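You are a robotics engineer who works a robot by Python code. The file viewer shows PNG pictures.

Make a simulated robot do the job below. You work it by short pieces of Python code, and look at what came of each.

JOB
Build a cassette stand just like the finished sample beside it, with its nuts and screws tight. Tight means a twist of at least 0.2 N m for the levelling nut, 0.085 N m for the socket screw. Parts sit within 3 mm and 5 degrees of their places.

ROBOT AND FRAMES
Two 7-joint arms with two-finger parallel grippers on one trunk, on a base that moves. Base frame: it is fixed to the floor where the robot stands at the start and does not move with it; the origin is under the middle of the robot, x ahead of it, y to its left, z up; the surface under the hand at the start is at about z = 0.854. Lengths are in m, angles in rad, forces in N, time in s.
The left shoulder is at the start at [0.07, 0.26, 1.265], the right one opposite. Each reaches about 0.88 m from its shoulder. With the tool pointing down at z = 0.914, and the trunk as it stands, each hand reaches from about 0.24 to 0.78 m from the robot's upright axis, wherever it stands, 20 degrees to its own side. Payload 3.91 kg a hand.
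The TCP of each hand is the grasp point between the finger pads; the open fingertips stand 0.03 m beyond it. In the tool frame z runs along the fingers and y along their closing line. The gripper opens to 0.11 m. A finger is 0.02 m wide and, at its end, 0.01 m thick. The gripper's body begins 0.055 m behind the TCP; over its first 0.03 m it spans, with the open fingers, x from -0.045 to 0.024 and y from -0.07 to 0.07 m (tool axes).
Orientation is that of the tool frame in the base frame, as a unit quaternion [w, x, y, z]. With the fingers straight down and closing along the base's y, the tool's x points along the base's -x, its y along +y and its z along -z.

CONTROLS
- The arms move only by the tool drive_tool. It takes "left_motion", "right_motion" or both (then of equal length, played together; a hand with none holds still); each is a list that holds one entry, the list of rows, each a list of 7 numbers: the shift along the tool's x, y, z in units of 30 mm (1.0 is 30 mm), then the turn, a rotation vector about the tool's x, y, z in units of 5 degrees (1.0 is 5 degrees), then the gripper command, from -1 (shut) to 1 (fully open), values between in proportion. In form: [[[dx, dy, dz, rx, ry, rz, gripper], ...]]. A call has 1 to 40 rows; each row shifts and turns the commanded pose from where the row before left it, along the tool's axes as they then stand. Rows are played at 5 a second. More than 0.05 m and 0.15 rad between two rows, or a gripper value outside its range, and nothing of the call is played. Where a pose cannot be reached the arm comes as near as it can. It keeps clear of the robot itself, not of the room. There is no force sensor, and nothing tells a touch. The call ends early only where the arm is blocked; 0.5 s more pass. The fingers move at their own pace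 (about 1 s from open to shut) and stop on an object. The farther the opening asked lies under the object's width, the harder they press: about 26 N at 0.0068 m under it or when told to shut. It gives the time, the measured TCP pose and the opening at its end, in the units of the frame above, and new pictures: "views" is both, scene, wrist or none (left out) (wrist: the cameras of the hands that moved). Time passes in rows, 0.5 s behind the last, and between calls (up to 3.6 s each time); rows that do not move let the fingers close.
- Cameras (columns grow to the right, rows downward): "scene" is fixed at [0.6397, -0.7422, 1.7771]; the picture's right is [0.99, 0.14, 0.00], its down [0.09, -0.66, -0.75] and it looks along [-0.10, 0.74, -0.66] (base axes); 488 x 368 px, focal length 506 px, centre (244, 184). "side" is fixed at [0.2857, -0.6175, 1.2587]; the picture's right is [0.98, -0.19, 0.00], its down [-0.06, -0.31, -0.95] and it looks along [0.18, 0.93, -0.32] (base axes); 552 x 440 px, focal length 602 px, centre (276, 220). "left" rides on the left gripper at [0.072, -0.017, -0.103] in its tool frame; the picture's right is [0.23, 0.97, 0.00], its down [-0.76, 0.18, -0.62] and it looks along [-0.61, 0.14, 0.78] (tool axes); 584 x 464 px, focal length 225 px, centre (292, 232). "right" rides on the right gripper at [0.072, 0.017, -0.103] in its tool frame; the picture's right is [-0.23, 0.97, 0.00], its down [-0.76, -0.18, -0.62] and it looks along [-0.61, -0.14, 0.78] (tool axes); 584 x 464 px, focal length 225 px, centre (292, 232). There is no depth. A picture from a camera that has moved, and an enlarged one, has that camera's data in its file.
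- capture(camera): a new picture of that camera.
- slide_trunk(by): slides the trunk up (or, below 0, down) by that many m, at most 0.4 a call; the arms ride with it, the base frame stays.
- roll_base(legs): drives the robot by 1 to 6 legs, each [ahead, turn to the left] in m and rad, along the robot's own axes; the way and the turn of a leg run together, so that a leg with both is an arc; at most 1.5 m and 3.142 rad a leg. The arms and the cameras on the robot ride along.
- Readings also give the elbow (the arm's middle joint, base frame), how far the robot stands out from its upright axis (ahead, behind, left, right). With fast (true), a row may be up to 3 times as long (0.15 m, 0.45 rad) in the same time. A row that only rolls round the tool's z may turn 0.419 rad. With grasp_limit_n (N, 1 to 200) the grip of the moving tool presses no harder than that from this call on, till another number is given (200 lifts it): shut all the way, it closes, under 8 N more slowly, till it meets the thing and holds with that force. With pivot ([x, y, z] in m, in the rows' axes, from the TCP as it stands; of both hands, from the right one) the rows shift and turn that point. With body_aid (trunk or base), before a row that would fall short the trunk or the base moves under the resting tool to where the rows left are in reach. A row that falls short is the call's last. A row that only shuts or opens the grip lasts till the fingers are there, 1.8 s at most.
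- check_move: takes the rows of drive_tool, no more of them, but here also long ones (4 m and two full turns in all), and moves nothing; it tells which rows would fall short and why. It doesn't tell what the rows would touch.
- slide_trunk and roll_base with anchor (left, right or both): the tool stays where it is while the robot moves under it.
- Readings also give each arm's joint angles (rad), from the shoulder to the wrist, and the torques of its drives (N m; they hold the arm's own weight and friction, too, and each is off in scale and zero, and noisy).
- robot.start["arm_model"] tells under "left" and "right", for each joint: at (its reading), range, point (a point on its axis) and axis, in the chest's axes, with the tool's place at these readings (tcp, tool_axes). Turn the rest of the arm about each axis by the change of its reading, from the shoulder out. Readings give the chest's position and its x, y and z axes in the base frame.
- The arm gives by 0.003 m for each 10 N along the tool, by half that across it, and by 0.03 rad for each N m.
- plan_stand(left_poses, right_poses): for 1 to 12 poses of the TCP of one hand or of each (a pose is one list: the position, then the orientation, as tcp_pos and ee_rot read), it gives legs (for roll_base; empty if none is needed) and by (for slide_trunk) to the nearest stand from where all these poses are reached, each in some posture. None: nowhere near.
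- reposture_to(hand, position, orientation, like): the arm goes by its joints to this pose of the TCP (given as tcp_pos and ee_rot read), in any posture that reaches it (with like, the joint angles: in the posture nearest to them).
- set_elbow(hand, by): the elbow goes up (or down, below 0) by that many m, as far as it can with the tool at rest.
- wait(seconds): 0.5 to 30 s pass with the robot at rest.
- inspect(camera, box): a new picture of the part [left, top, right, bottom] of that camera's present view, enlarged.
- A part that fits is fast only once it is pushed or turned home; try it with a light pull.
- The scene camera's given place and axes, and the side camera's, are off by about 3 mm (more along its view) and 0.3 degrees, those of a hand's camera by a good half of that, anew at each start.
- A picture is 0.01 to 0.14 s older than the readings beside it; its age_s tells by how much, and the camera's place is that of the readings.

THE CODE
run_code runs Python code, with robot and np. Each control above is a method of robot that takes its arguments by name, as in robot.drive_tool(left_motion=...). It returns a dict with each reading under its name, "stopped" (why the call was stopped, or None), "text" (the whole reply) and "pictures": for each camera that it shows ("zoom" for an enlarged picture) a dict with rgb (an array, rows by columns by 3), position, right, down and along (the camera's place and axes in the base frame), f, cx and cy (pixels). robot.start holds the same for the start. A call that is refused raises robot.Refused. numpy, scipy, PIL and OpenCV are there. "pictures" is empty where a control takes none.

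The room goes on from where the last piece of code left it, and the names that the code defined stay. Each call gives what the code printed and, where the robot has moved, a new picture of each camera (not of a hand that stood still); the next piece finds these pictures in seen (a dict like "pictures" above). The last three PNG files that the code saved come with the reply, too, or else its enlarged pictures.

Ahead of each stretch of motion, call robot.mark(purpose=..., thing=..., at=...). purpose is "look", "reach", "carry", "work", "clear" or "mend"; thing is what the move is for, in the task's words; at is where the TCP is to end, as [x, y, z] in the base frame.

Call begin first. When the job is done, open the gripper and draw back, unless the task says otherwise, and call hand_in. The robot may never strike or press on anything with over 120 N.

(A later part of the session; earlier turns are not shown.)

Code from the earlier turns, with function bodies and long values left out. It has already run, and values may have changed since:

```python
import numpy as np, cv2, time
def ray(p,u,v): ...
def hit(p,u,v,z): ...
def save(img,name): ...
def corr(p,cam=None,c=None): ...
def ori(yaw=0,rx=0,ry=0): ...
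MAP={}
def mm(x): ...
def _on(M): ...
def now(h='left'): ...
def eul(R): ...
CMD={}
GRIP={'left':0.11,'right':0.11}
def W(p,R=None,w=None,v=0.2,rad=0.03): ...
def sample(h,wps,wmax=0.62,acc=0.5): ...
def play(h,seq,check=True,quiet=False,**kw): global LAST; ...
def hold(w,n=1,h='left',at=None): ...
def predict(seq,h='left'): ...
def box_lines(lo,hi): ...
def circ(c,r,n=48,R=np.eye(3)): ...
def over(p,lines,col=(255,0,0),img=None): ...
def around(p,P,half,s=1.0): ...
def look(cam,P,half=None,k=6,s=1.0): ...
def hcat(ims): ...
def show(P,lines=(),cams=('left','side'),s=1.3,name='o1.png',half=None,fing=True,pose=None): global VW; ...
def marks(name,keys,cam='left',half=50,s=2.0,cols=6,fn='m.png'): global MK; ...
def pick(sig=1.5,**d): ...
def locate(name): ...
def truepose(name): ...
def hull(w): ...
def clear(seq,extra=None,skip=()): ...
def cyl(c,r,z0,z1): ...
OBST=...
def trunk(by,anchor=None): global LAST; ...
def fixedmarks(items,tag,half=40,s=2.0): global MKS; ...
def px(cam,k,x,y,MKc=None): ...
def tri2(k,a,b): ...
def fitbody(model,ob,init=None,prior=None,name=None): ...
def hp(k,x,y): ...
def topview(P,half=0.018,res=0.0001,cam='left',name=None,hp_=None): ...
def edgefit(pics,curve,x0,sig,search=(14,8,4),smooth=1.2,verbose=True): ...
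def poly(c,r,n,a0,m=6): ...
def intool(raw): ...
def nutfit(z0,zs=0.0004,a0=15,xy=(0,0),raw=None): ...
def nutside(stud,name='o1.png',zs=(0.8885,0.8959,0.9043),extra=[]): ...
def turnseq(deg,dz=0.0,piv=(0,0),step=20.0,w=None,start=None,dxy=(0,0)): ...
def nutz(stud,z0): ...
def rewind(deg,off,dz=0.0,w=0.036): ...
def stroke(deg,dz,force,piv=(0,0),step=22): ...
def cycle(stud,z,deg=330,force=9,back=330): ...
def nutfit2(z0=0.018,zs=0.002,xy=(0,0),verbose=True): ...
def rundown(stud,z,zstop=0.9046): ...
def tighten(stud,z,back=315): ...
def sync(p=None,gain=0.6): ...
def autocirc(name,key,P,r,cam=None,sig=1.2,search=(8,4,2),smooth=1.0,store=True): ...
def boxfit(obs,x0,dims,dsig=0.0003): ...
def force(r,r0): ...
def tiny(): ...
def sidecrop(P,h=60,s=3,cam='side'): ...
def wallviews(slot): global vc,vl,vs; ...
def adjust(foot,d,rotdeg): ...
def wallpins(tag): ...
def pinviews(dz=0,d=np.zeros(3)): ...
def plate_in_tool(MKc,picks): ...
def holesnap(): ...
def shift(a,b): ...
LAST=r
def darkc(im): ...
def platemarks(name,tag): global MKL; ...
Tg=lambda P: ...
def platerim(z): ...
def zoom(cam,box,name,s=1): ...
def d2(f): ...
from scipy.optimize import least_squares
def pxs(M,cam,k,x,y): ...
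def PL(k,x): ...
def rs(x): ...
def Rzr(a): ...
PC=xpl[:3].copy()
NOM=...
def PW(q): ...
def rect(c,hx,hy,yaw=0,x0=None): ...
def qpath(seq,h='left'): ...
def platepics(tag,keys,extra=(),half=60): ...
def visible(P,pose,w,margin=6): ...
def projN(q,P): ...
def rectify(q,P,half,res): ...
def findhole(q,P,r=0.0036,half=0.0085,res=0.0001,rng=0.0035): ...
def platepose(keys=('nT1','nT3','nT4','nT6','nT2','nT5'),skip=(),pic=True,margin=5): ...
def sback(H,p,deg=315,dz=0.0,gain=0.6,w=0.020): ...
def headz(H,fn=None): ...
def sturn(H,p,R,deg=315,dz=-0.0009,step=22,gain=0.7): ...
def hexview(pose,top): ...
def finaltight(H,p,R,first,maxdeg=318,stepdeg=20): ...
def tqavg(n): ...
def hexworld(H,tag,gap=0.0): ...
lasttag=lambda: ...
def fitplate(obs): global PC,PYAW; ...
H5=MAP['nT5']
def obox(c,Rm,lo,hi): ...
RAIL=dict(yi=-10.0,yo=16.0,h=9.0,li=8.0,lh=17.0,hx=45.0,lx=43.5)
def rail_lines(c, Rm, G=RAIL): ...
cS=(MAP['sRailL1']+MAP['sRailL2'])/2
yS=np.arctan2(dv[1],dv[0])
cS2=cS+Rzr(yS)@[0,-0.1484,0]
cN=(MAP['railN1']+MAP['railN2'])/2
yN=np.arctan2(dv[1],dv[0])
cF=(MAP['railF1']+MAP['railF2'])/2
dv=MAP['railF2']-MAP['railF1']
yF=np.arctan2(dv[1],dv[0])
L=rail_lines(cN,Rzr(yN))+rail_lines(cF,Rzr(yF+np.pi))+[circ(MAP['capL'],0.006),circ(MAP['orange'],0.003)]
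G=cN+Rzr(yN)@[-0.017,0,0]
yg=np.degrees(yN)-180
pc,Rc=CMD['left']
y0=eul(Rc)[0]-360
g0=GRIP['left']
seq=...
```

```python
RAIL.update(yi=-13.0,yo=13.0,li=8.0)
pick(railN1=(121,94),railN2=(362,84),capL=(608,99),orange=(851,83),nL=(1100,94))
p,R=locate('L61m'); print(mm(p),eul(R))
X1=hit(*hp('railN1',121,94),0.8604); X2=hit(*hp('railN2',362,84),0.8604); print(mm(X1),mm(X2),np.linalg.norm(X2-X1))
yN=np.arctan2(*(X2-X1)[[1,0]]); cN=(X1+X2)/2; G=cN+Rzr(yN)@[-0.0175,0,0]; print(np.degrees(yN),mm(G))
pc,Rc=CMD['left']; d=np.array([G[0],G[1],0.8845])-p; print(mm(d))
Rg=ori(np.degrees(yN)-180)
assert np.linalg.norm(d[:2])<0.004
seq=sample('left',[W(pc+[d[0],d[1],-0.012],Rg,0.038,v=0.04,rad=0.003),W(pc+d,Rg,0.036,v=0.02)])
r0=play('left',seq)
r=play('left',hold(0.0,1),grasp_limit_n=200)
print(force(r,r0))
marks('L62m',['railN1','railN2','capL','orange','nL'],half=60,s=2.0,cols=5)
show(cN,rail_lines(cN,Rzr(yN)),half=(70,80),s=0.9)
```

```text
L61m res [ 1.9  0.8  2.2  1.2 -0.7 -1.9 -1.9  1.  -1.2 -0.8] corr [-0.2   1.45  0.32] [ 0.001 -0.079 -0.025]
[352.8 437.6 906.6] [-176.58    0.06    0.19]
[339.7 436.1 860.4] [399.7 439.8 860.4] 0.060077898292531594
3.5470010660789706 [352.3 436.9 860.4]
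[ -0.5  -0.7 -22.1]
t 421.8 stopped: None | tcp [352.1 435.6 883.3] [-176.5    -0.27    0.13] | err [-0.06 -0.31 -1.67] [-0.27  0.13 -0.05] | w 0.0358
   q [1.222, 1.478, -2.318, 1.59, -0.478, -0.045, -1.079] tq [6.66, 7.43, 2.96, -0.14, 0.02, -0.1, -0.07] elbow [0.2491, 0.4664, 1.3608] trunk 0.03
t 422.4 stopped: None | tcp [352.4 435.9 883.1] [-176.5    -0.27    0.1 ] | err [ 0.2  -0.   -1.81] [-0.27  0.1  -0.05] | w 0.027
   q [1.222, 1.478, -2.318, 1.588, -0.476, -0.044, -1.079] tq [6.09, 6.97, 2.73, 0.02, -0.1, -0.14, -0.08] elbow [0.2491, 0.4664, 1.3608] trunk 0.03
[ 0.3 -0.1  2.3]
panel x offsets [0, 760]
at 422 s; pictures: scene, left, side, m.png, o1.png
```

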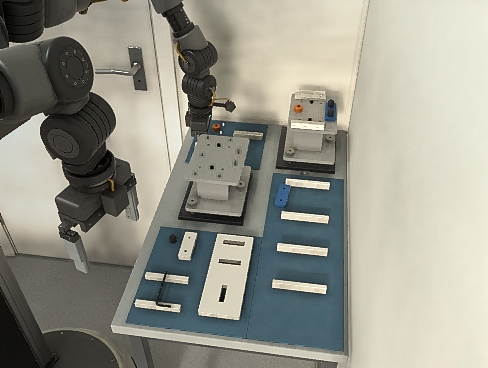

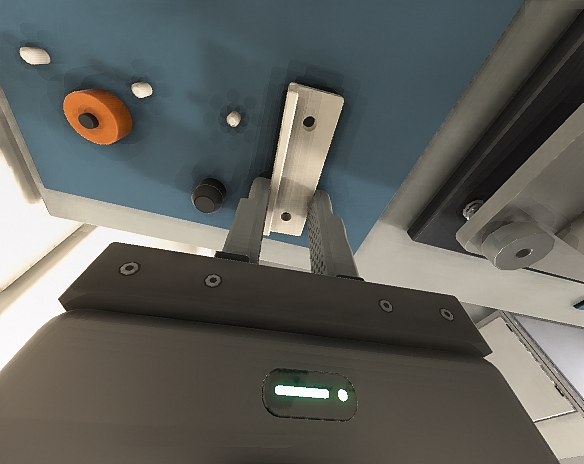

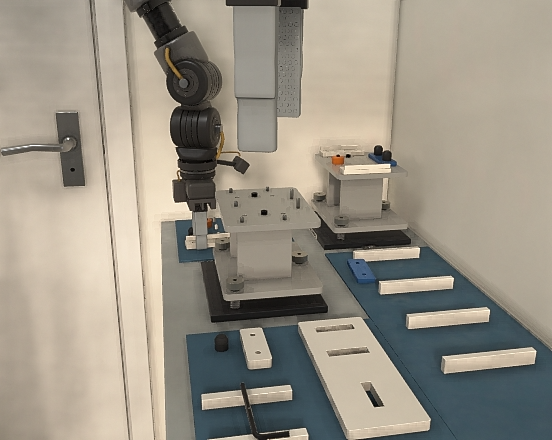

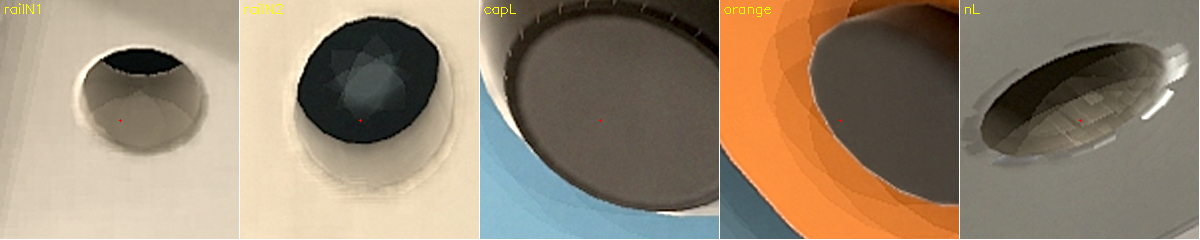

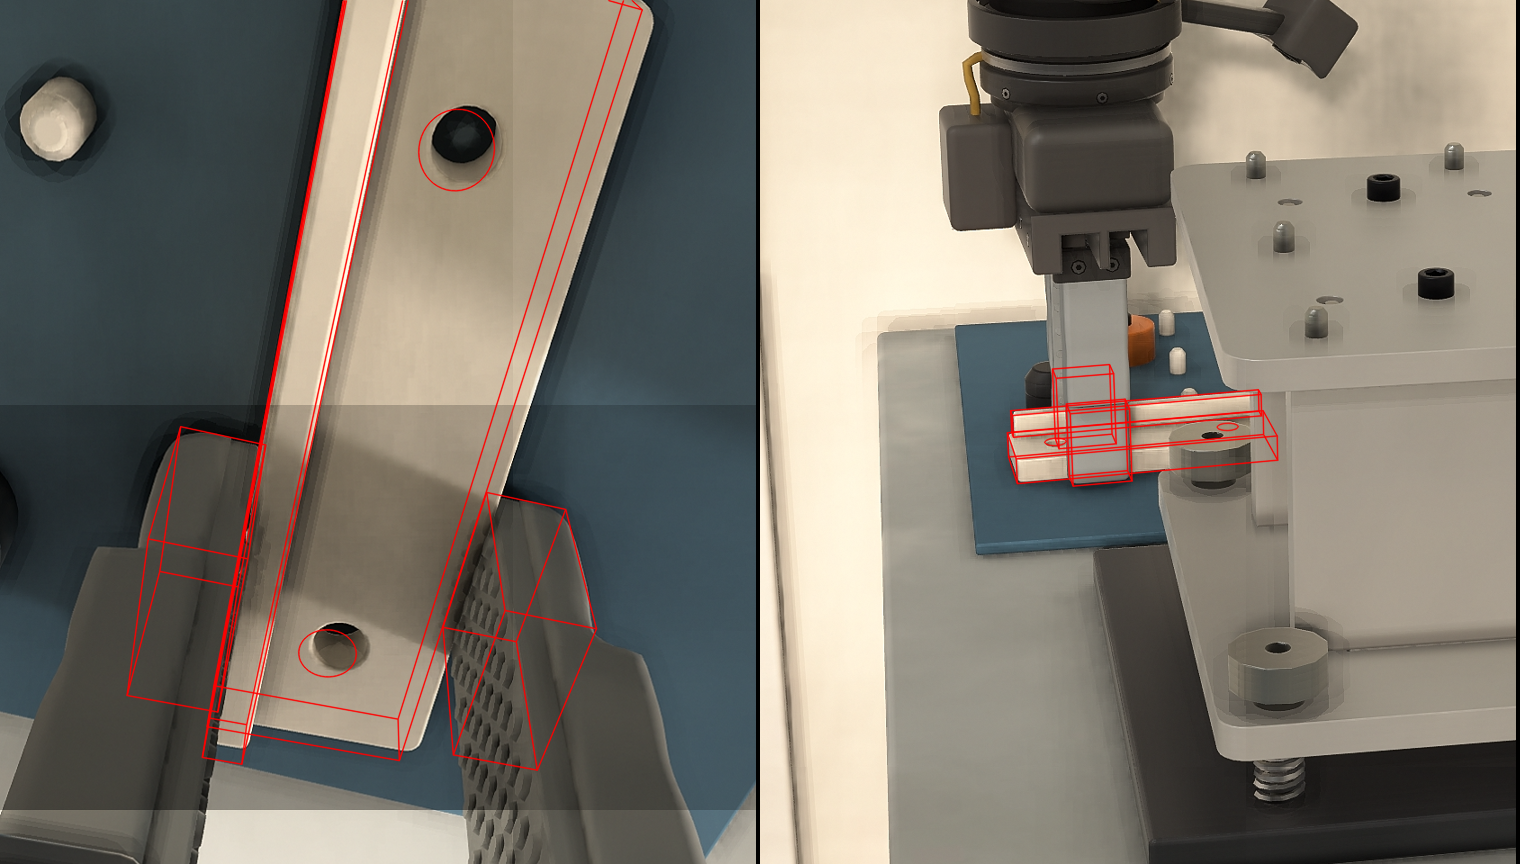

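```python
pick(capL=(628,110),nL=(1080,99),railN1=(142,101),railN2=(374,101))
p,R=locate('L62m'); print(mm(p),eul(R))
def toolhit(k,x,y,z,pose):
    p,R=pose; o=hp(k,x,y); oo,dd=ray(o[0],o[1],o[2]); oo=R.T@(oo-p); dd=R.T@dd; return oo+dd*(z-oo[2])/dd[2]
X1=hit(*hp('railN1',142,101),0.8604); X2=hit(*hp('railN2',374,101),0.8604); print(mm(X1),mm(X2),np.linalg.norm(X2-X1))
HT=[R.T@(X1-p),R.T@(X2-p)]; print([mm(h) for h in HT])
def posefor(HT,targets,rxy=None):
    """hand pose that puts two tool points on two world points, part level"""
    dt=HT[1]-HT[0]; dw=targets[1]-targets[0]
    def f(x):
        Rm=ori(x[0],x[1],x[2]); e=Rm@dt-dw*np.linalg.norm(dt)/np.linalg.norm(dw); 
        side=np.cross([0,0,1.],dw); side/=np.linalg.norm(side)
        return np.r_[e*1000,(Rm[:,2]@side)*60]
    best=min((least_squares(f,[y,0,0]) for y in (-180,-90,0,90)),key=lambda s:s.cost)
    Rm=ori(*best.x); return (targets[0]+targets[1])/2-Rm@((HT[0]+HT[1])/2),Rm
PC[:2]=[0.4304,0.2390]; PYAW=np.radians(-0.7)
for k,v in NOM.items(): MAP[k]=PW(v)
tg=[MAP['npL1']+[0,0,0.0012],MAP['npL2']+[0,0,0.0012]]
pT,RT=posefor(HT,tg); print(mm(pT),eul(RT))
OBST.pop('railN')
def railpts(HT):
    c=(HT[0]+HT[1])/2; return np.array([[c[0]+x,y,c[2]+z] for x in np.linspace(-.045,.045,13) for y in(-.0135,0,.0135) for z in(0.009,-0.008)])
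pc,Rc=CMD['left']
seq=sample('left',[W(pc+[0,0,0.02],Rc,0.0,v=0.08,rad=0.005),W([0.36,0.42,1.0],Rc,0.0,v=0.2,rad=0.03),W([0.385,0.375,1.048],RT,0.0,v=0.2,rad=0.03),W(pT+[0,0,0.03],RT,0.0,v=0.15,rad=0.012),W(pT+[0,0,0.018],RT,0.0,v=0.05,rad=0.002),W(pT+[0,0,0.012],RT,0.0,v=0.013)])
predict(seq); clear([(a,b,0.027) for a,b,w in seq[1:]],extra=railpts(HT))
for p_,R_,w_ in seq: print(mm(p_),np.round(eul(R_),1))
```

```text
L62m res [-1.1 -2.1  0.6 -1.  -1.9  1.1  1.6  2.2] corr [-0.82  0.85 -0.84] [-0.032 -0.031  0.017]
[351.9 436.7 884.3] [-176.53   -0.27    0.13]
[340.  435.5 860.4] [399.8 439.8 860.4] 0.059996357916987826
[array([-11.9,   0.3,  24. ]), array([48. , -0.3, 23.8])]
[ 408.4  313.7 1020. ] [178.68   0.     0.15]
rows 13 max elbow y 0.493 max ik err 0.0000 end q [ 1.53  1.51 -1.93  1.99 -1.2  -0.16 -0.81] end elbow [0.253 0.464 1.386]
clearance mm: {'npL2': (np.float64(4.2), 11), 'npL1': (np.float64(4.4), 11), 'scrT2': (np.float64(11.1), 11), 'top': (np.float64(11.7), 11), 'wallA': (np.float64(15.3), 11), 'capL': (np.float64(18.2), 0), 'table': (np.float64(23.9), 0), 'pegs': (np.float64(24.6), 0)}
[352.2 435.9 893.5] [-176.4    0.     0. ]
[352.5 435.2 909. ] [-176.4    0.     0. ]
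[354.8 430.6 936.6] [-176.4    0.     0. ]
[357.8 424.4 973.5] [-176.4    0.     0. ]
[ 365.1  411.  1007.5] [-177.3   -0.     0. ]
[ 377.9  387.6 1033.8] [-179.9    0.     0.1]
[ 389.6  362.3 1046.8] [178.7   0.    0.2]
[ 399.8  336.2 1049.3] [178.7   0.    0.2]
[ 407.3  316.6 1049.4] [178.7   0.    0.2]
[ 408.4  313.7 1041.1] [178.7   0.    0.2]
[ 408.4  313.7 1036.7] [178.7   0.    0.2]
[ 408.4  313.7 1034.3] [178.7   0.    0.2]
[ 408.4  313.7 1032. ] [178.7   0.    0.2]
at 422 s; pictures: none, as the robot has not moved
```

```python
robot.mark(purpose='carry',thing='left guide rail',at=[float(x) for x in pT])
r=play('left',seq)
p,R=now()
marks('L63m',['nT1','nT3','nT6','npB1','npB2','npO','npR2',('h1',p+R@HT[0]),('h2',p+R@HT[1]),'npL2'],half=60,s=2.0,cols=5)
show((MAP['npL1']+MAP['npL2'])/2+[0,0,0.008],[circ(p+R@h,0.0036) for h in HT]+[circ(MAP[k],0.002) for k in('npL1','npL2')],half=(48,38),s=1.3)
```

```text
t 425.3 stopped: None | tcp [ 410.2  312.3 1031.8] [178.54  -0.14   0.19] | err [ 1.73 -1.42 -0.23] [-0.15  0.04 -0.15] | w 0.027
   q [1.407, 1.503, -1.81, 1.986, -1.204, -0.168, -0.805] tq [8.88, 3.19, 6.46, 0.88, 0.1, -0.19, -0.1] elbow [0.2563, 0.4606, 1.3858] trunk 0.03
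panel x offsets [0, 753]
at 425 s; pictures: scene, left, side, m.png, o1.png
```

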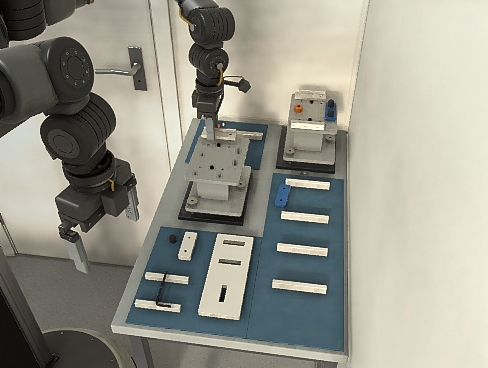

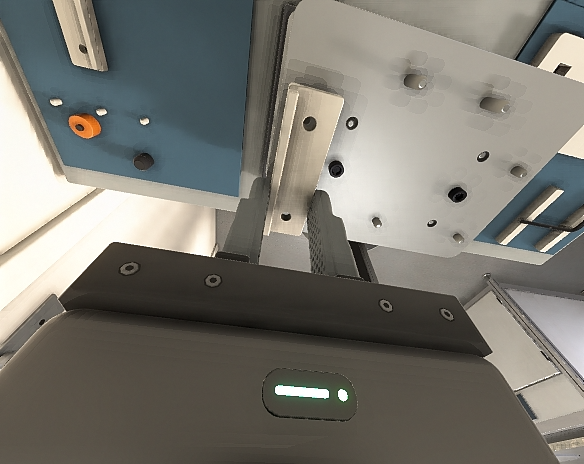

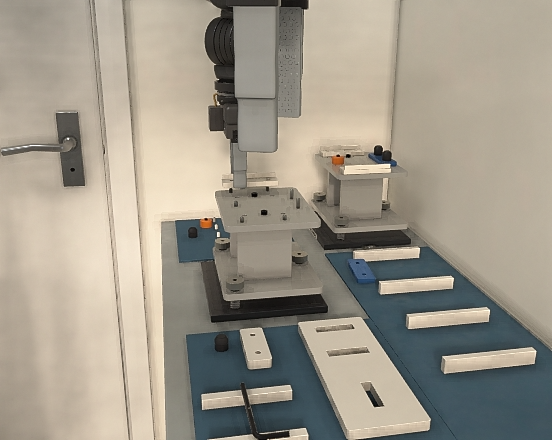

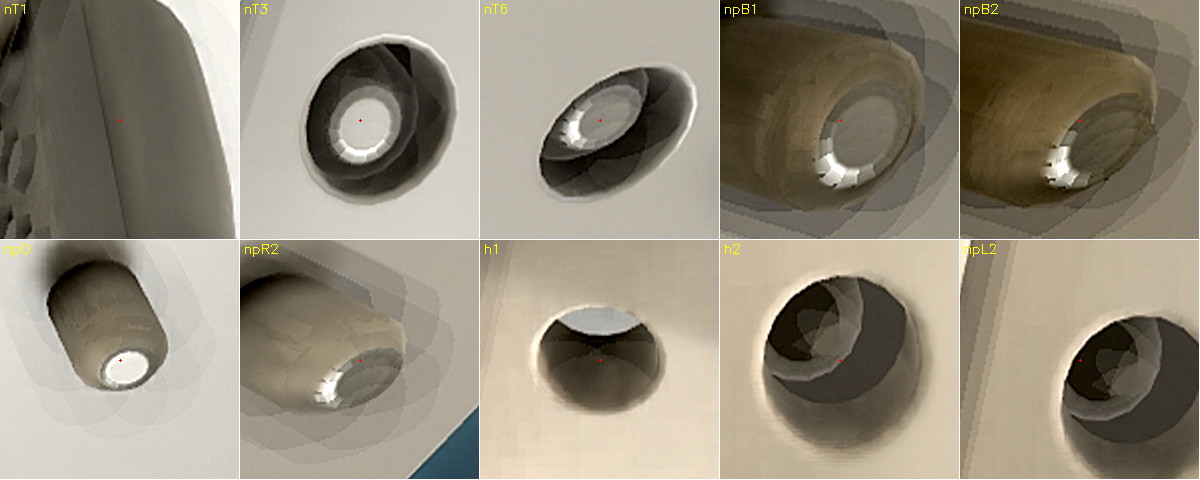

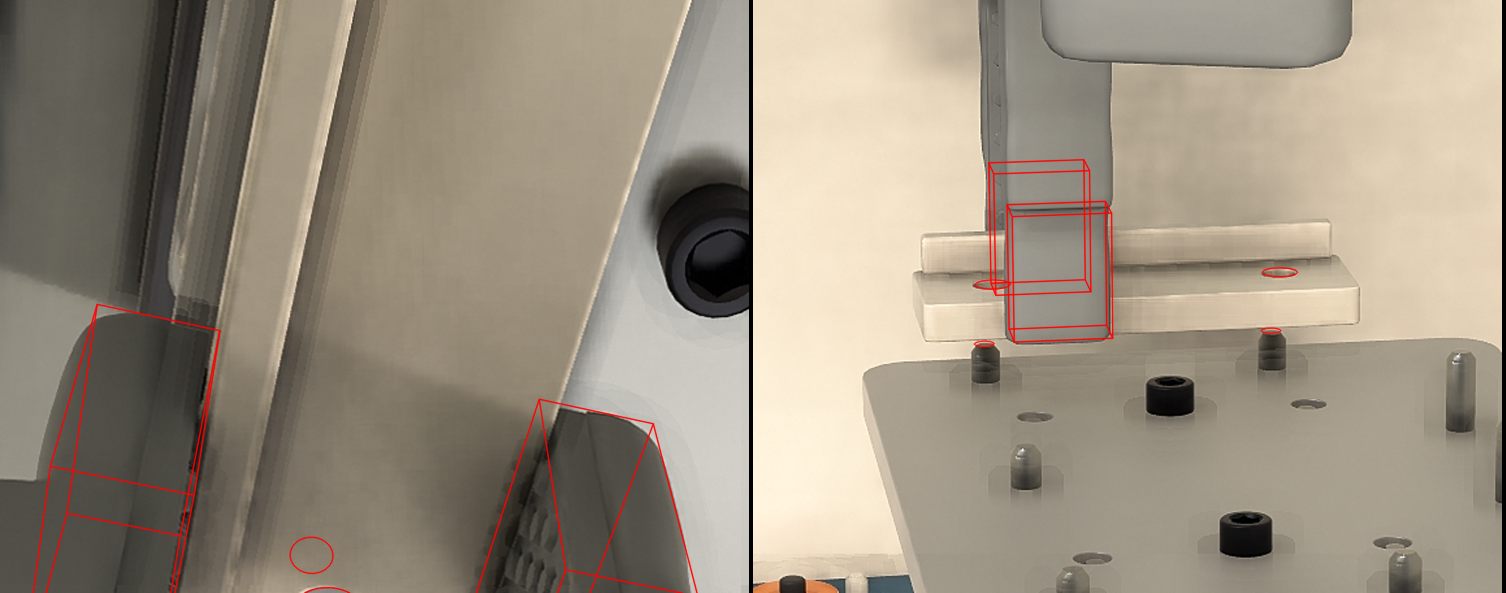

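```python
pick(nT3=(381,119),nT6=(617,132),npB1=(870,131),npB2=(1108,133),npO=(125,368),npR2=(366,372))
p,R=locate('L63m'); print(mm(p),eul(R))
HT=[toolhit('h1',599,360,HT[0][2],(p,R)),toolhit('h2',842,363,HT[1][2],(p,R))]; print([mm(h) for h in HT],np.linalg.norm(HT[1]-HT[0]))
for h,k in zip(HT,('npL1','npL2')): print(k,'off',mm(MAP[k]-(p+R@h)))
print('pin L2 by hand cam',mm(hit(*hp('npL2',1103,357),MAP['npL2'][2])),mm(MAP['npL2']))
tg=[MAP['npL1']+[0,0,0.0012],MAP['npL2']+[0,0,0.0012]]
pT,RT=posefor(HT,tg); print(mm(pT),eul(RT),mm(pT-p))
```

```text
L63m res [-0.6  2.2 -0.5 -0.6 -1.3 -0.7 -1.6 -0.3  2.2 -0.5  2.7 -0.1] corr [-1.04 -0.39  0.22] [-0.039  0.115 -0.123]
[ 410.1  313.1 1031.4] [178.7   -0.16   0.23]
[array([-12. ,   0.3,  24. ]), array([48. , -0.2, 23.8])] 0.059912712888791304
npL1 off [ -1.7   0.6 -12.6]
npL2 off [ -1.4   0.8 -12.5]
pin L2 by hand cam [456.8 312.8 994.9] [456.5 312.9 994.9]
[ 408.5  313.7 1020. ] [178.85   0.     0.15] [ -1.6   0.6 -11.4]
at 425 s; pictures: none, as the robot has not moved
```

```python
def seat(p,R,pT,RT,first=0.0015,mid=0.0065,press=0.0025,gain=1.0,fmax=7,v=0.012):
    pc,Rc=CMD['left']; d=pT-p; Rn=RT@R.T@Rc; r0=LAST; dxy=np.r_[d[:2]*gain,0]
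    seq=sample('left',[W(pc+dxy+[0,0,-first],Rn,0.0,v=0.01,rad=0.001),W(pc+dxy+[0,0,-mid],Rn,0.0,v=v)])
    r=play('left',seq); F=force(r,r0); print('F',F)
    if np.linalg.norm(F)>fmax: print('STOP: contact'); return False
    r=play('left',sample('left',[W(pc+dxy+[0,0,d[2]-press],Rn,0.0,v=v)])); print('F',force(r,r0)); return True
rfree=LAST
ok=seat(p,R,pT,RT)
p,R=now()
marks('L64m',['nT3','nT6','npB1','npO','npR2',('h1',p+R@HT[0]),('h2',p+R@HT[1])],half=60,s=2.0,cols=4)
save(over(corr(look('side',(MAP['npL1']+MAP['npL2'])/2,half=(44,22),s=2.5)),[circ(MAP[k]+[0,0,0.0012],0.0036) for k in('npL1','npL2')]),'a.png')
```

```text
t 426.4 stopped: None | tcp [ 408.5  313.1 1026.3] [178.48  -0.06   0.08] | err [ 1.72 -1.19  0.81] [-0.23  0.   -0.35] | w 0.027
   q [1.391, 1.504, -1.819, 1.983, -1.178, -0.178, -0.815] tq [7.52, 3.49, 5.42, 1.1, -0.11, 0.07, -0.11] elbow [0.2538, 0.4597, 1.3866] trunk 0.03
F [1.5 0.3 2.7]
t 427.4 stopped: None | tcp [ 408.   313.7 1019.8] [178.48  -0.17  -0.05] | err [ 1.16 -0.59  1.67] [-0.34 -0.13 -0.35] | w 0.027
   q [1.375, 1.499, -1.826, 1.972, -1.155, -0.183, -0.824] tq [7.26, 4.21, 4.76, 0.87, -0.66, -0.04, -0.08] elbow [0.2562, 0.4607, 1.3835] trunk 0.03
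F [ 2.6 -1.5  2.3]
at 427 s; pictures: scene, left, side, m.png, a.png
```

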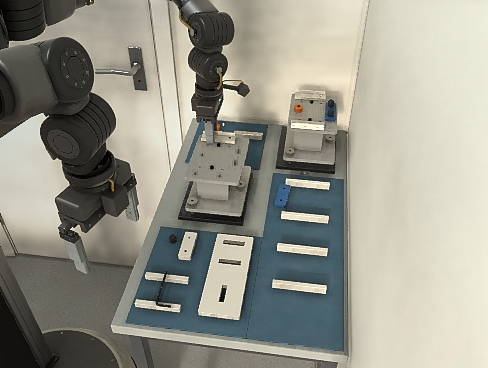

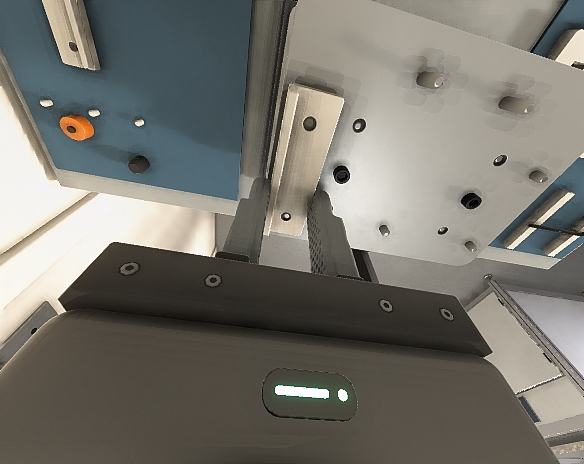

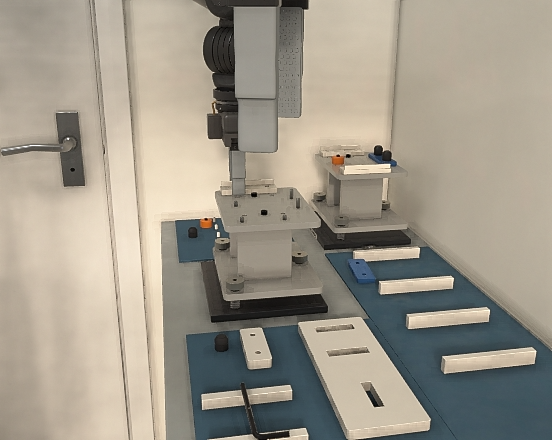

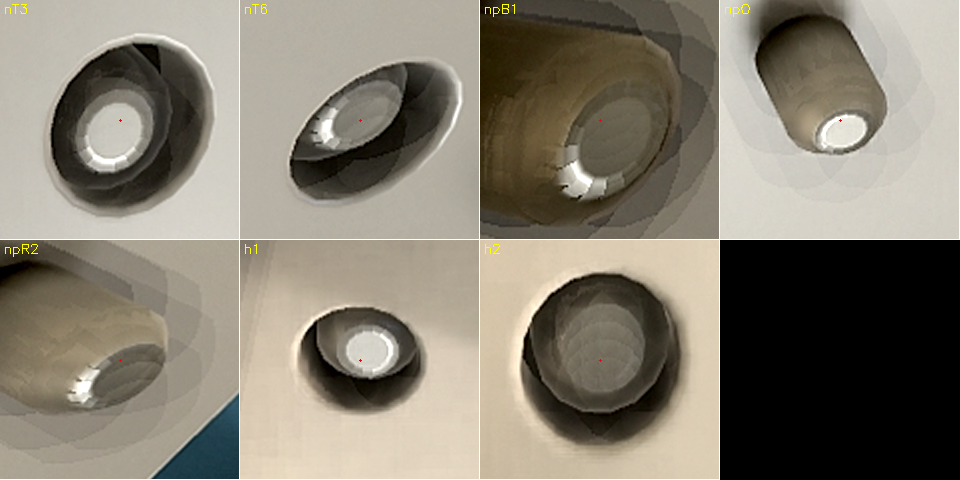

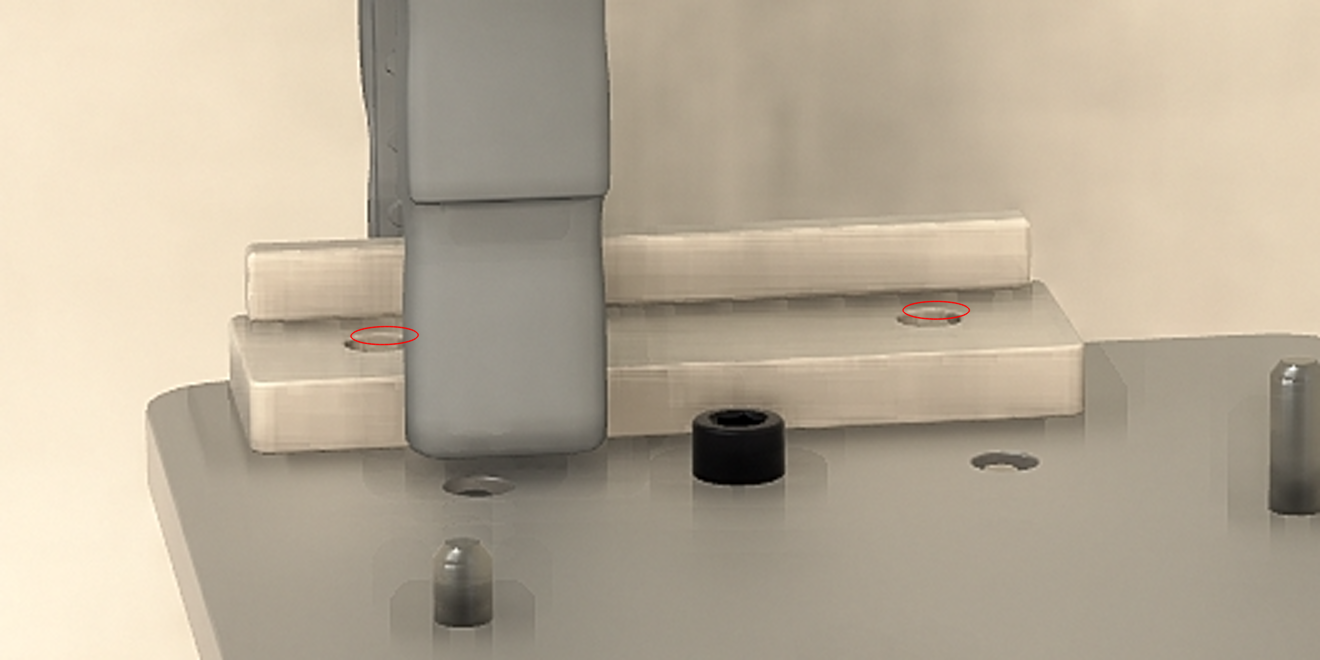

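```python
robot.mark(purpose='work',thing='left guide rail',at=[float(x) for x in pT])
pc,Rc=CMD['left']
r=play('left',sample('left',[W(pc+[0.0005,0,-0.0035],Rc,0.0,v=0.012)])); print('F',force(r,rfree))
i1=over(corr(look('side',(MAP['npL1']+MAP['npL2'])/2,half=(44,18),s=2)),[circ(MAP[k]+[0,0,0.0012],0.0036) for k in('npL1','npL2')])
r=play('left',sample('left',[W(pc+[0.0005,0,0.0045],Rc,0.0,v=0.016)])); print('F',force(r,rfree))
i2=over(corr(look('side',(MAP['npL1']+MAP['npL2'])/2,half=(44,18),s=2)),[circ(MAP[k]+[0,0,0.0012],0.0036) for k in('npL1','npL2')])
save(np.vstack([i1,i2]),'a.png')
```

```text
t 428.0 stopped: None | tcp [ 407.9  313.7 1019.8] [178.49  -0.11   0.02] | err [ 0.63 -0.6   5.14] [-0.28 -0.06 -0.34] | w 0.027
   q [1.372, 1.496, -1.826, 1.967, -1.155, -0.182, -0.826] tq [4.99, 3.76, 3.23, 0.47, -0.09, -0.01, -0.13] elbow [0.2567, 0.463, 1.3829] trunk 0.03
F [ 1.2 -0.2 12.6]
t 429.0 stopped: None | tcp [ 408.3  313.4 1022.9] [178.56  -0.19   0.14] | err [ 1.03 -0.92  0.32] [-0.36  0.07 -0.26] | w 0.027
   q [1.379, 1.503, -1.817, 1.974, -1.168, -0.176, -0.82] tq [8.88, 5.21, 6.03, 0.74, -0.52, -0.46, -0.09] elbow [0.2541, 0.4643, 1.3844] trunk 0.03
F [ 1.  -2.7 -2.1]
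at 429 s; pictures: scene, left, side, a.png
```

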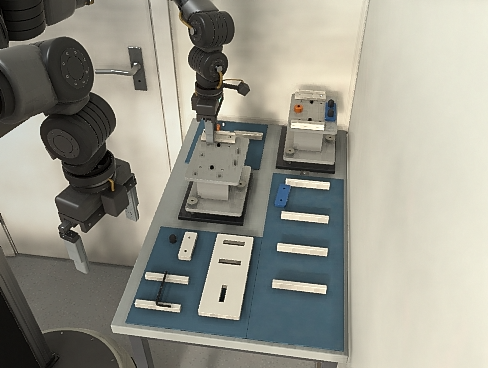

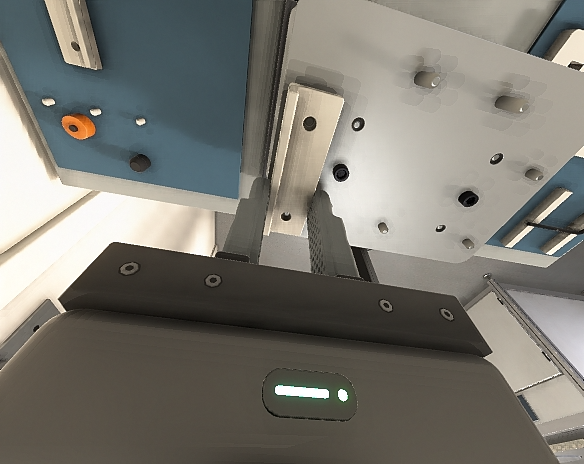

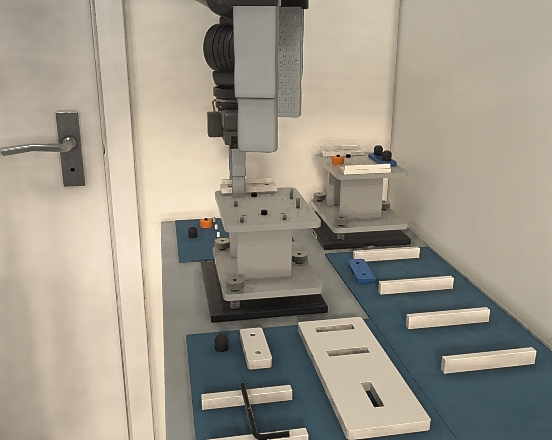

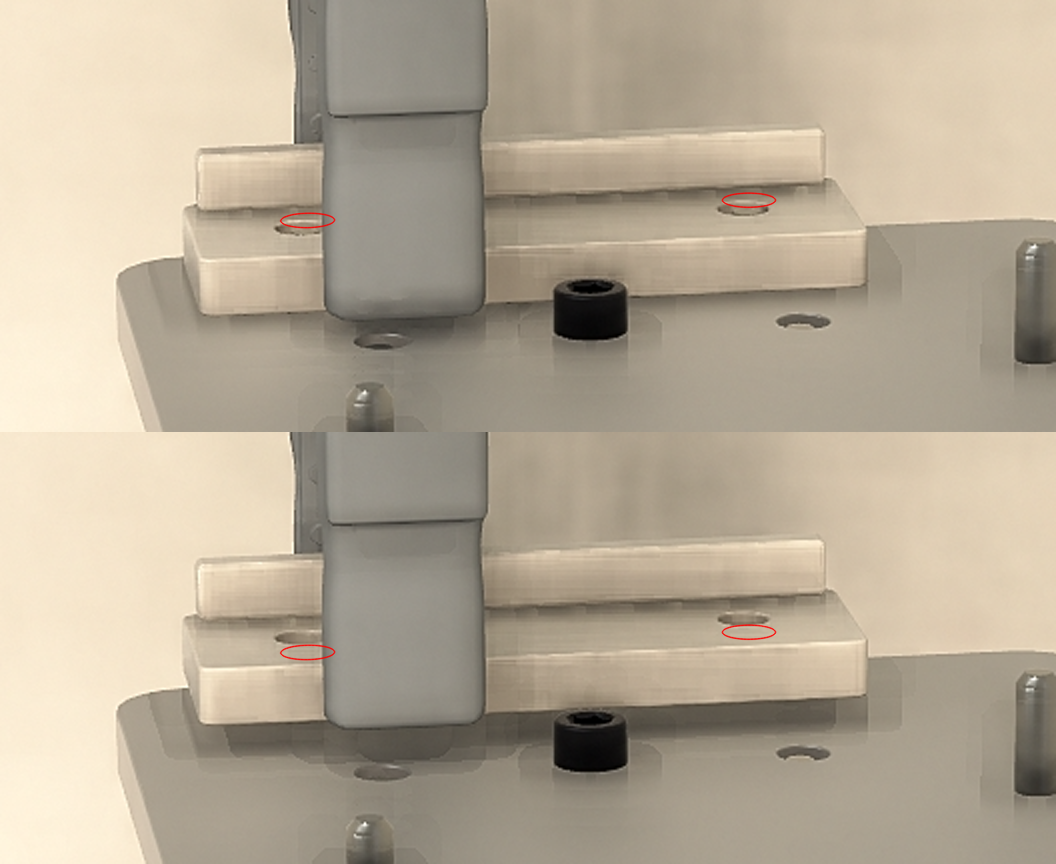

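```python
r=play('left',sample('left',[W(pc+[0.0007,0,-0.0005],Rc,0.0,v=0.016,rad=0.001),W(pc+[0.0007,0,-0.0085],Rc,0.0,v=0.016)])); print('F',force(r,rfree))
i1=over(corr(look('side',(MAP['npL1']+MAP['npL2'])/2,half=(44,18),s=2)),[circ(MAP[k]+[0,0,0.0012],0.0036) for k in('npL1','npL2')])
i3=look('side',MAP['nR']+[0.03,0,-0.01],half=(44,18),s=2)['rgb']
r=play('left',sample('left',[W(pc+[0.0007,0,0.0033],Rc,0.0,v=0.02)])); print('F',force(r,rfree))
i2=over(corr(look('side',(MAP['npL1']+MAP['npL2'])/2,half=(44,18),s=2)),[circ(MAP[k]+[0,0,0.0012],0.0036) for k in('npL1','npL2')])
save(np.vstack([i1,i2]),'a.png')
```

```text
t 430.3 stopped: None | tcp [ 408.3  314.2 1020.6] [178.56   0.03  -0.03] | err [ 0.83 -0.13 10.95] [-0.14 -0.1  -0.27] | w 0.027
   q [1.363, 1.494, -1.82, 1.958, -1.15, -0.182, -0.829] tq [3.09, 2.4, 1.1, 0.92, 0.36, 0.11, 0.0] elbow [0.2561, 0.4627, 1.3817] trunk 0.03
F [ 0.6  1.6 23.1]
t 431.6 stopped: None | tcp [ 406.8  313.8 1023.2] [178.51  -0.04   0.17] | err [-0.73 -0.49  1.81] [-0.21  0.09 -0.32] | w 0.027
   q [1.368, 1.499, -1.808, 1.976, -1.169, -0.182, -0.817] tq [8.94, 4.48, 6.24, 1.14, -0.05, -0.14, -0.06] elbow [0.2563, 0.4592, 1.3858] trunk 0.03
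F [ 0.8 -0.4 -1.2]
at 432 s; pictures: scene, side, a.png
```

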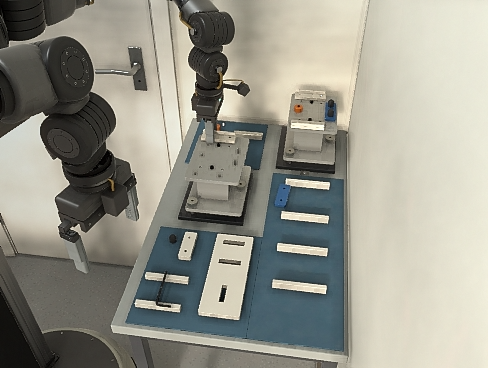

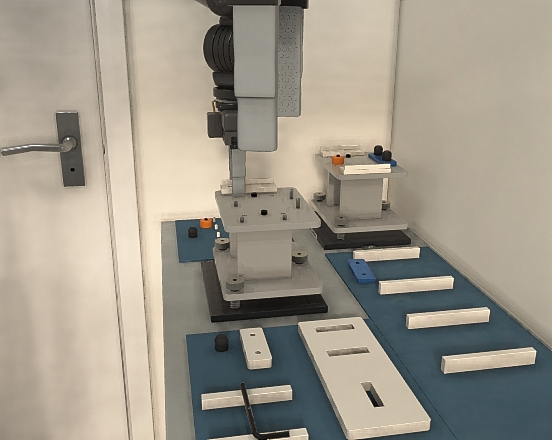

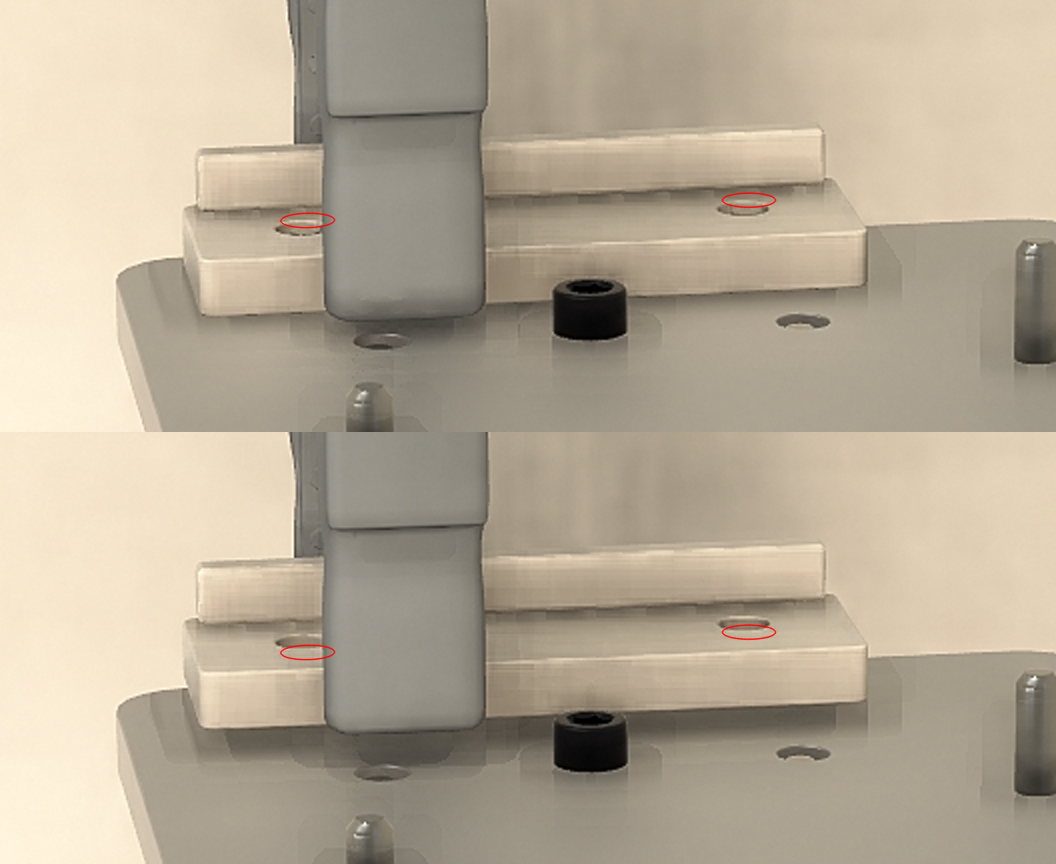

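```python
cL=(MAP['npL1']+MAP['npL2'])/2
OBST['railL']=([cL[0]-.0455,cL[1]-.0145,0.987],[cL[0]+.0455,cL[1]+.0145,1.004])
for k in('npL1','npL2'): OBST.pop(k)
pdown=pc+[0.0007,0,-0.0008]
G=cF+Rzr(yF)@[-0.0175,0,0]; yg=np.degrees(yF)-180; print(mm(G),yg)
sv=CMD['left'],GRIP['left']; CMD['left']=(pdown,Rc); GRIP['left']=0.037
for lean in (0,):
    seq=sample('left',[W(pdown+[0,0,0.028],Rc,0.038,v=0.12,rad=0.012),W([0.425,0.39,1.035],Rc,0.042,v=0.2,rad=0.03),W([G[0],G[1]-0.01,0.945],ori(yg),0.042,v=0.2,rad=0.03),W([G[0],G[1],0.917],ori(yg),0.042,v=0.1,rad=0.008),W([G[0],G[1],0.907],ori(yg),0.042,v=0.025)])
    predict(seq); clear(seq[1:])
CMD['left'],GRIP['left']=sv
for (p_,R_,w_),(q,e) in zip(seq,qpath(seq)): print(mm(p_),np.round(eul(R_),1),round(w_,3),q.round(2),round(e,4))
```

```text
[458.7 520.4 860.4] -180.35940454879199
rows 12 max elbow y 0.475 max ik err 0.0000 end q [ 1.04  1.31 -2.    0.96 -0.67  0.36 -1.38] end elbow [0.294 0.43  1.329]
clearance mm: {'railL': (np.float64(5.2), 1), 'railF': (np.float64(10.3), 10), 'wallL': (np.float64(21.6), 10), 'top': (np.float64(21.9), 1), 'scrT2': (np.float64(22.2), 0), 'table': (np.float64(24.8), 10), 'wallA': (np.float64(28.5), 0)}
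[ 407.5  314.3 1026.7] [178.8   0.2   0.1] 0.037 [ 1.37  1.5  -1.8   1.97 -1.18 -0.18 -0.81] 0.0
[ 409.8  324.  1043.9] [178.8   0.2   0.1] 0.039 [ 1.41  1.53 -1.78  1.97 -1.24 -0.15 -0.83] 0.0
[ 417.8  358.8 1039.2] [178.8   0.2   0.1] 0.04 [ 1.4   1.56 -1.78  1.86 -1.21 -0.11 -0.97] 0.0
[ 426.6  394.9 1028.8] [178.9   0.2   0.1] 0.042 [ 1.38  1.58 -1.8   1.73 -1.16 -0.07 -1.11] 0.0
[ 435.1  426.3 1007.9] [179.1   0.1   0. ] 0.042 [ 1.34  1.55 -1.84  1.59 -1.07 -0.01 -1.22] 0.0
[443.6 456.6 985.3] [179.3   0.1   0. ] 0.042 [ 1.29  1.51 -1.89  1.43 -0.98  0.06 -1.31] 0.0
[452.1 486.8 962.6] [179.5   0.    0. ] 0.042 [ 1.23  1.46 -1.94  1.25 -0.88  0.17 -1.38] 0.0
[457.8 508.5 944.1] [179.6   0.    0. ] 0.042 [ 1.17  1.4  -1.97  1.11 -0.81  0.26 -1.41] 0.0
[458.7 516.9 926.8] [179.6   0.    0. ] 0.042 [ 1.11  1.35 -1.99  1.03 -0.74  0.32 -1.4 ] 0.0
[458.7 519.9 916. ] [179.6   0.    0. ] 0.042 [ 1.07  1.33 -2.    0.99 -0.7   0.35 -1.39] 0.0
[458.7 520.4 911.2] [179.6   0.    0. ] 0.042 [ 1.05  1.32 -2.    0.97 -0.68  0.35 -1.38] 0.0
[458.7 520.4 907. ] [179.6   0.    0. ] 0.042 [ 1.04  1.31 -2.    0.96 -0.67  0.36 -1.38] 0.0
at 432 s; pictures: none, as the robot has not moved
```

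```python
r=play('left',sample('left',[W(pdown,Rc,0.0,v=0.016)]),quiet=True); print('F',force(r,rfree),r['left_tcp_pos'])
robot.mark(purpose='clear',thing='left guide rail',at=[float(pdown[0]),float(pdown[1]),1.045])
play('left',hold(0.037,1),quiet=True)
robot.mark(purpose='reach',thing='right guide rail',at=[float(G[0]),float(G[1]),0.8845])
r=play('left',seq)
marks('L65m',['railF1','railF2','capL','orange','matLf','sNutR','sNutL','matLc'],half=60,s=2.0,cols=4)
show(cF,rail_lines(cF,Rzr(yF+np.pi)),half=(70,70),s=1.0,cams=('left','scene'))
```

```text
F [ 1.  -1.8  0.9] [0.408, 0.3134, 1.0204]
t 436.1 stopped: None | tcp [459.2 518.8 905.8] [179.44  -0.05  -0.01] | err [ 0.47 -1.6  -1.2 ] [-0.05 -0.01 -0.2 ] | w 0.0419
   q [0.988, 1.316, -1.904, 0.96, -0.709, 0.339, -1.414] tq [9.4, 12.18, 3.07, -2.36, 0.12, -0.13, -0.01] elbow [0.2925, 0.4313, 1.3256] trunk 0.03
panel x offsets [0, 844]
at 436 s; pictures: scene, left, side, m.png, o1.png
```

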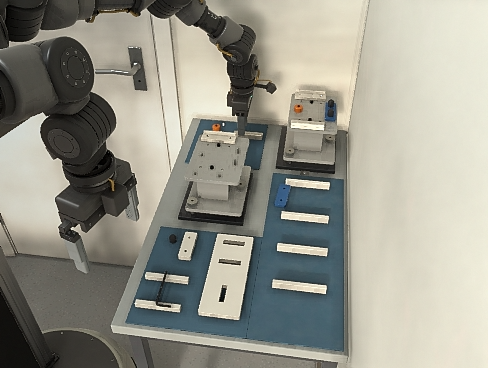

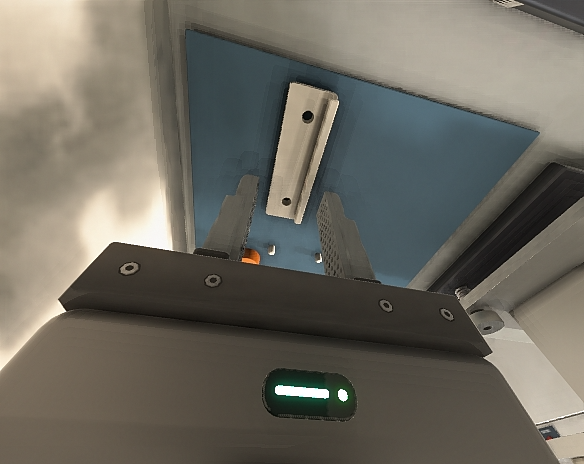

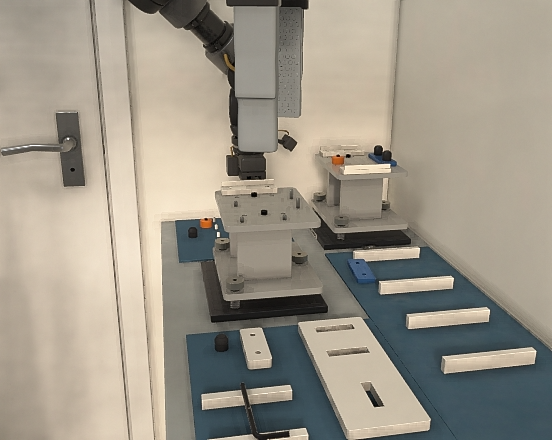

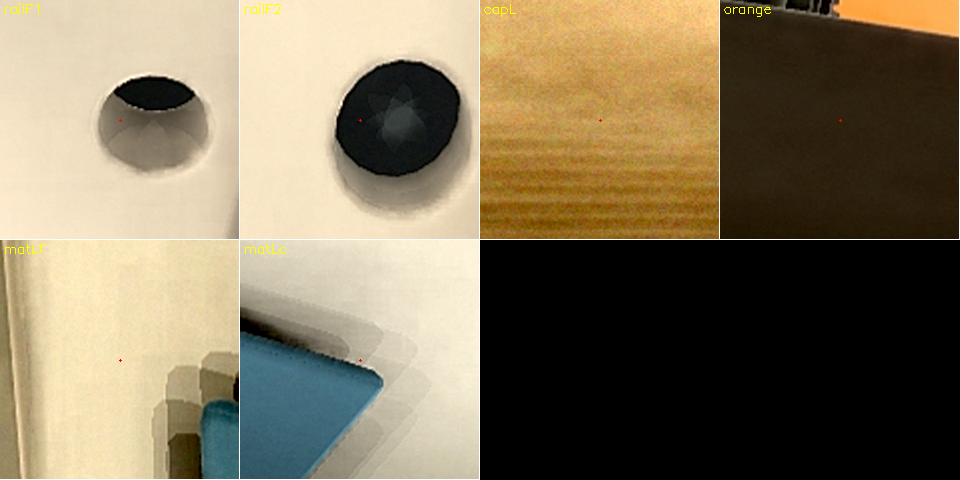

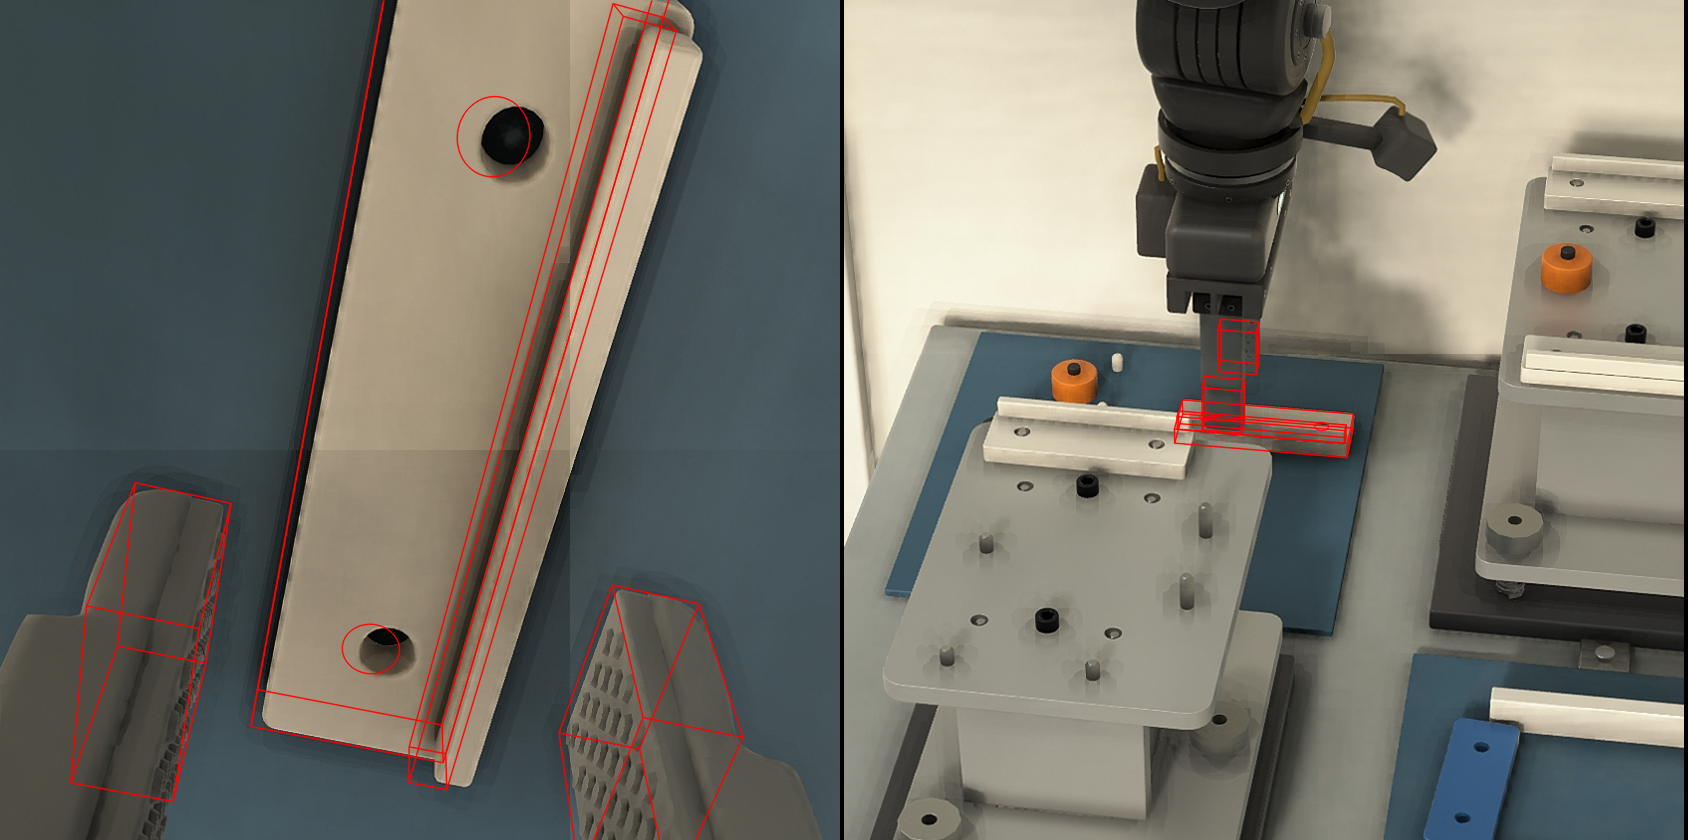

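```python
pick(railF1=(153,125),railF2=(404,136),matLf=(201,400),matLc=(386,376))
p,R=locate('L65m'); print(mm(p),eul(R))
zr=0.8598
X1=hit(*hp('railF1',153,125),zr); X2=hit(*hp('railF2',404,136),zr); print(mm(X1),mm(X2),np.linalg.norm(X2-X1))
yF=np.arctan2(*(X2-X1)[[1,0]]); cF=(X1+X2)/2; G=cF+Rzr(yF)@[-0.0178,0,0]; print(np.degrees(yF),mm(G))
pc,Rc=CMD['left']; d=np.array([G[0],G[1],0.8847])-p; print(mm(d))
Rg=ori(np.degrees(yF)-180)
assert np.linalg.norm(d[:2])<0.004
seq=sample('left',[W(pc+[d[0],d[1],-0.012],Rg,0.039,v=0.04,rad=0.003),W(pc+d,Rg,0.037,v=0.02)])
r0=play('left',seq)
r=play('left',hold(0.0,1))
print(force(r,r0))
marks('L66m',['railF1','railF2','matLf','matLc'],half=60,s=2.0,cols=5)
```

```text
L65m res [ 2.2  0.4  1.   1.  -2.  -1.  -1.3 -0.1] corr [-2.08 -0.09 -1.45] [ 0.035 -0.123 -0.059]
[459.7 521.3 906.8] [179.41   0.08  -0.01]
[445.7 520.9 859.8] [506.2 520.2 859.8] 0.06050449794432594
-0.5928017742275019 [458.2 520.7 859.8]
[ -1.5  -0.6 -22.1]
t 437.8 stopped: None | tcp [458.4 520.1 884.4] [179.53  -0.18   0.11] | err [ 1.13  0.26 -0.48] [-0.18  0.11  0.12] | w 0.0372
   q [0.92, 1.264, -1.904, 0.89, -0.649, 0.377, -1.391] tq [9.92, 13.65, 2.52, -2.5, 0.05, -0.18, -0.03] elbow [0.2967, 0.4211, 1.3089] trunk 0.03
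t 438.4 stopped: None | tcp [458.5 520.3 884.8] [179.53  -0.19   0.15] | err [ 1.26  0.54 -0.03] [-0.19  0.15  0.13] | w 0.0271
   q [0.922, 1.264, -1.906, 0.888, -0.651, 0.377, -1.393] tq [10.48, 13.37, 2.47, -2.92, 0.03, -0.06, -0.07] elbow [0.2967, 0.4211, 1.3089] trunk 0.03
[ 0.1  0.4 -1.3]
at 438 s; pictures: scene, left, side, m.png
```

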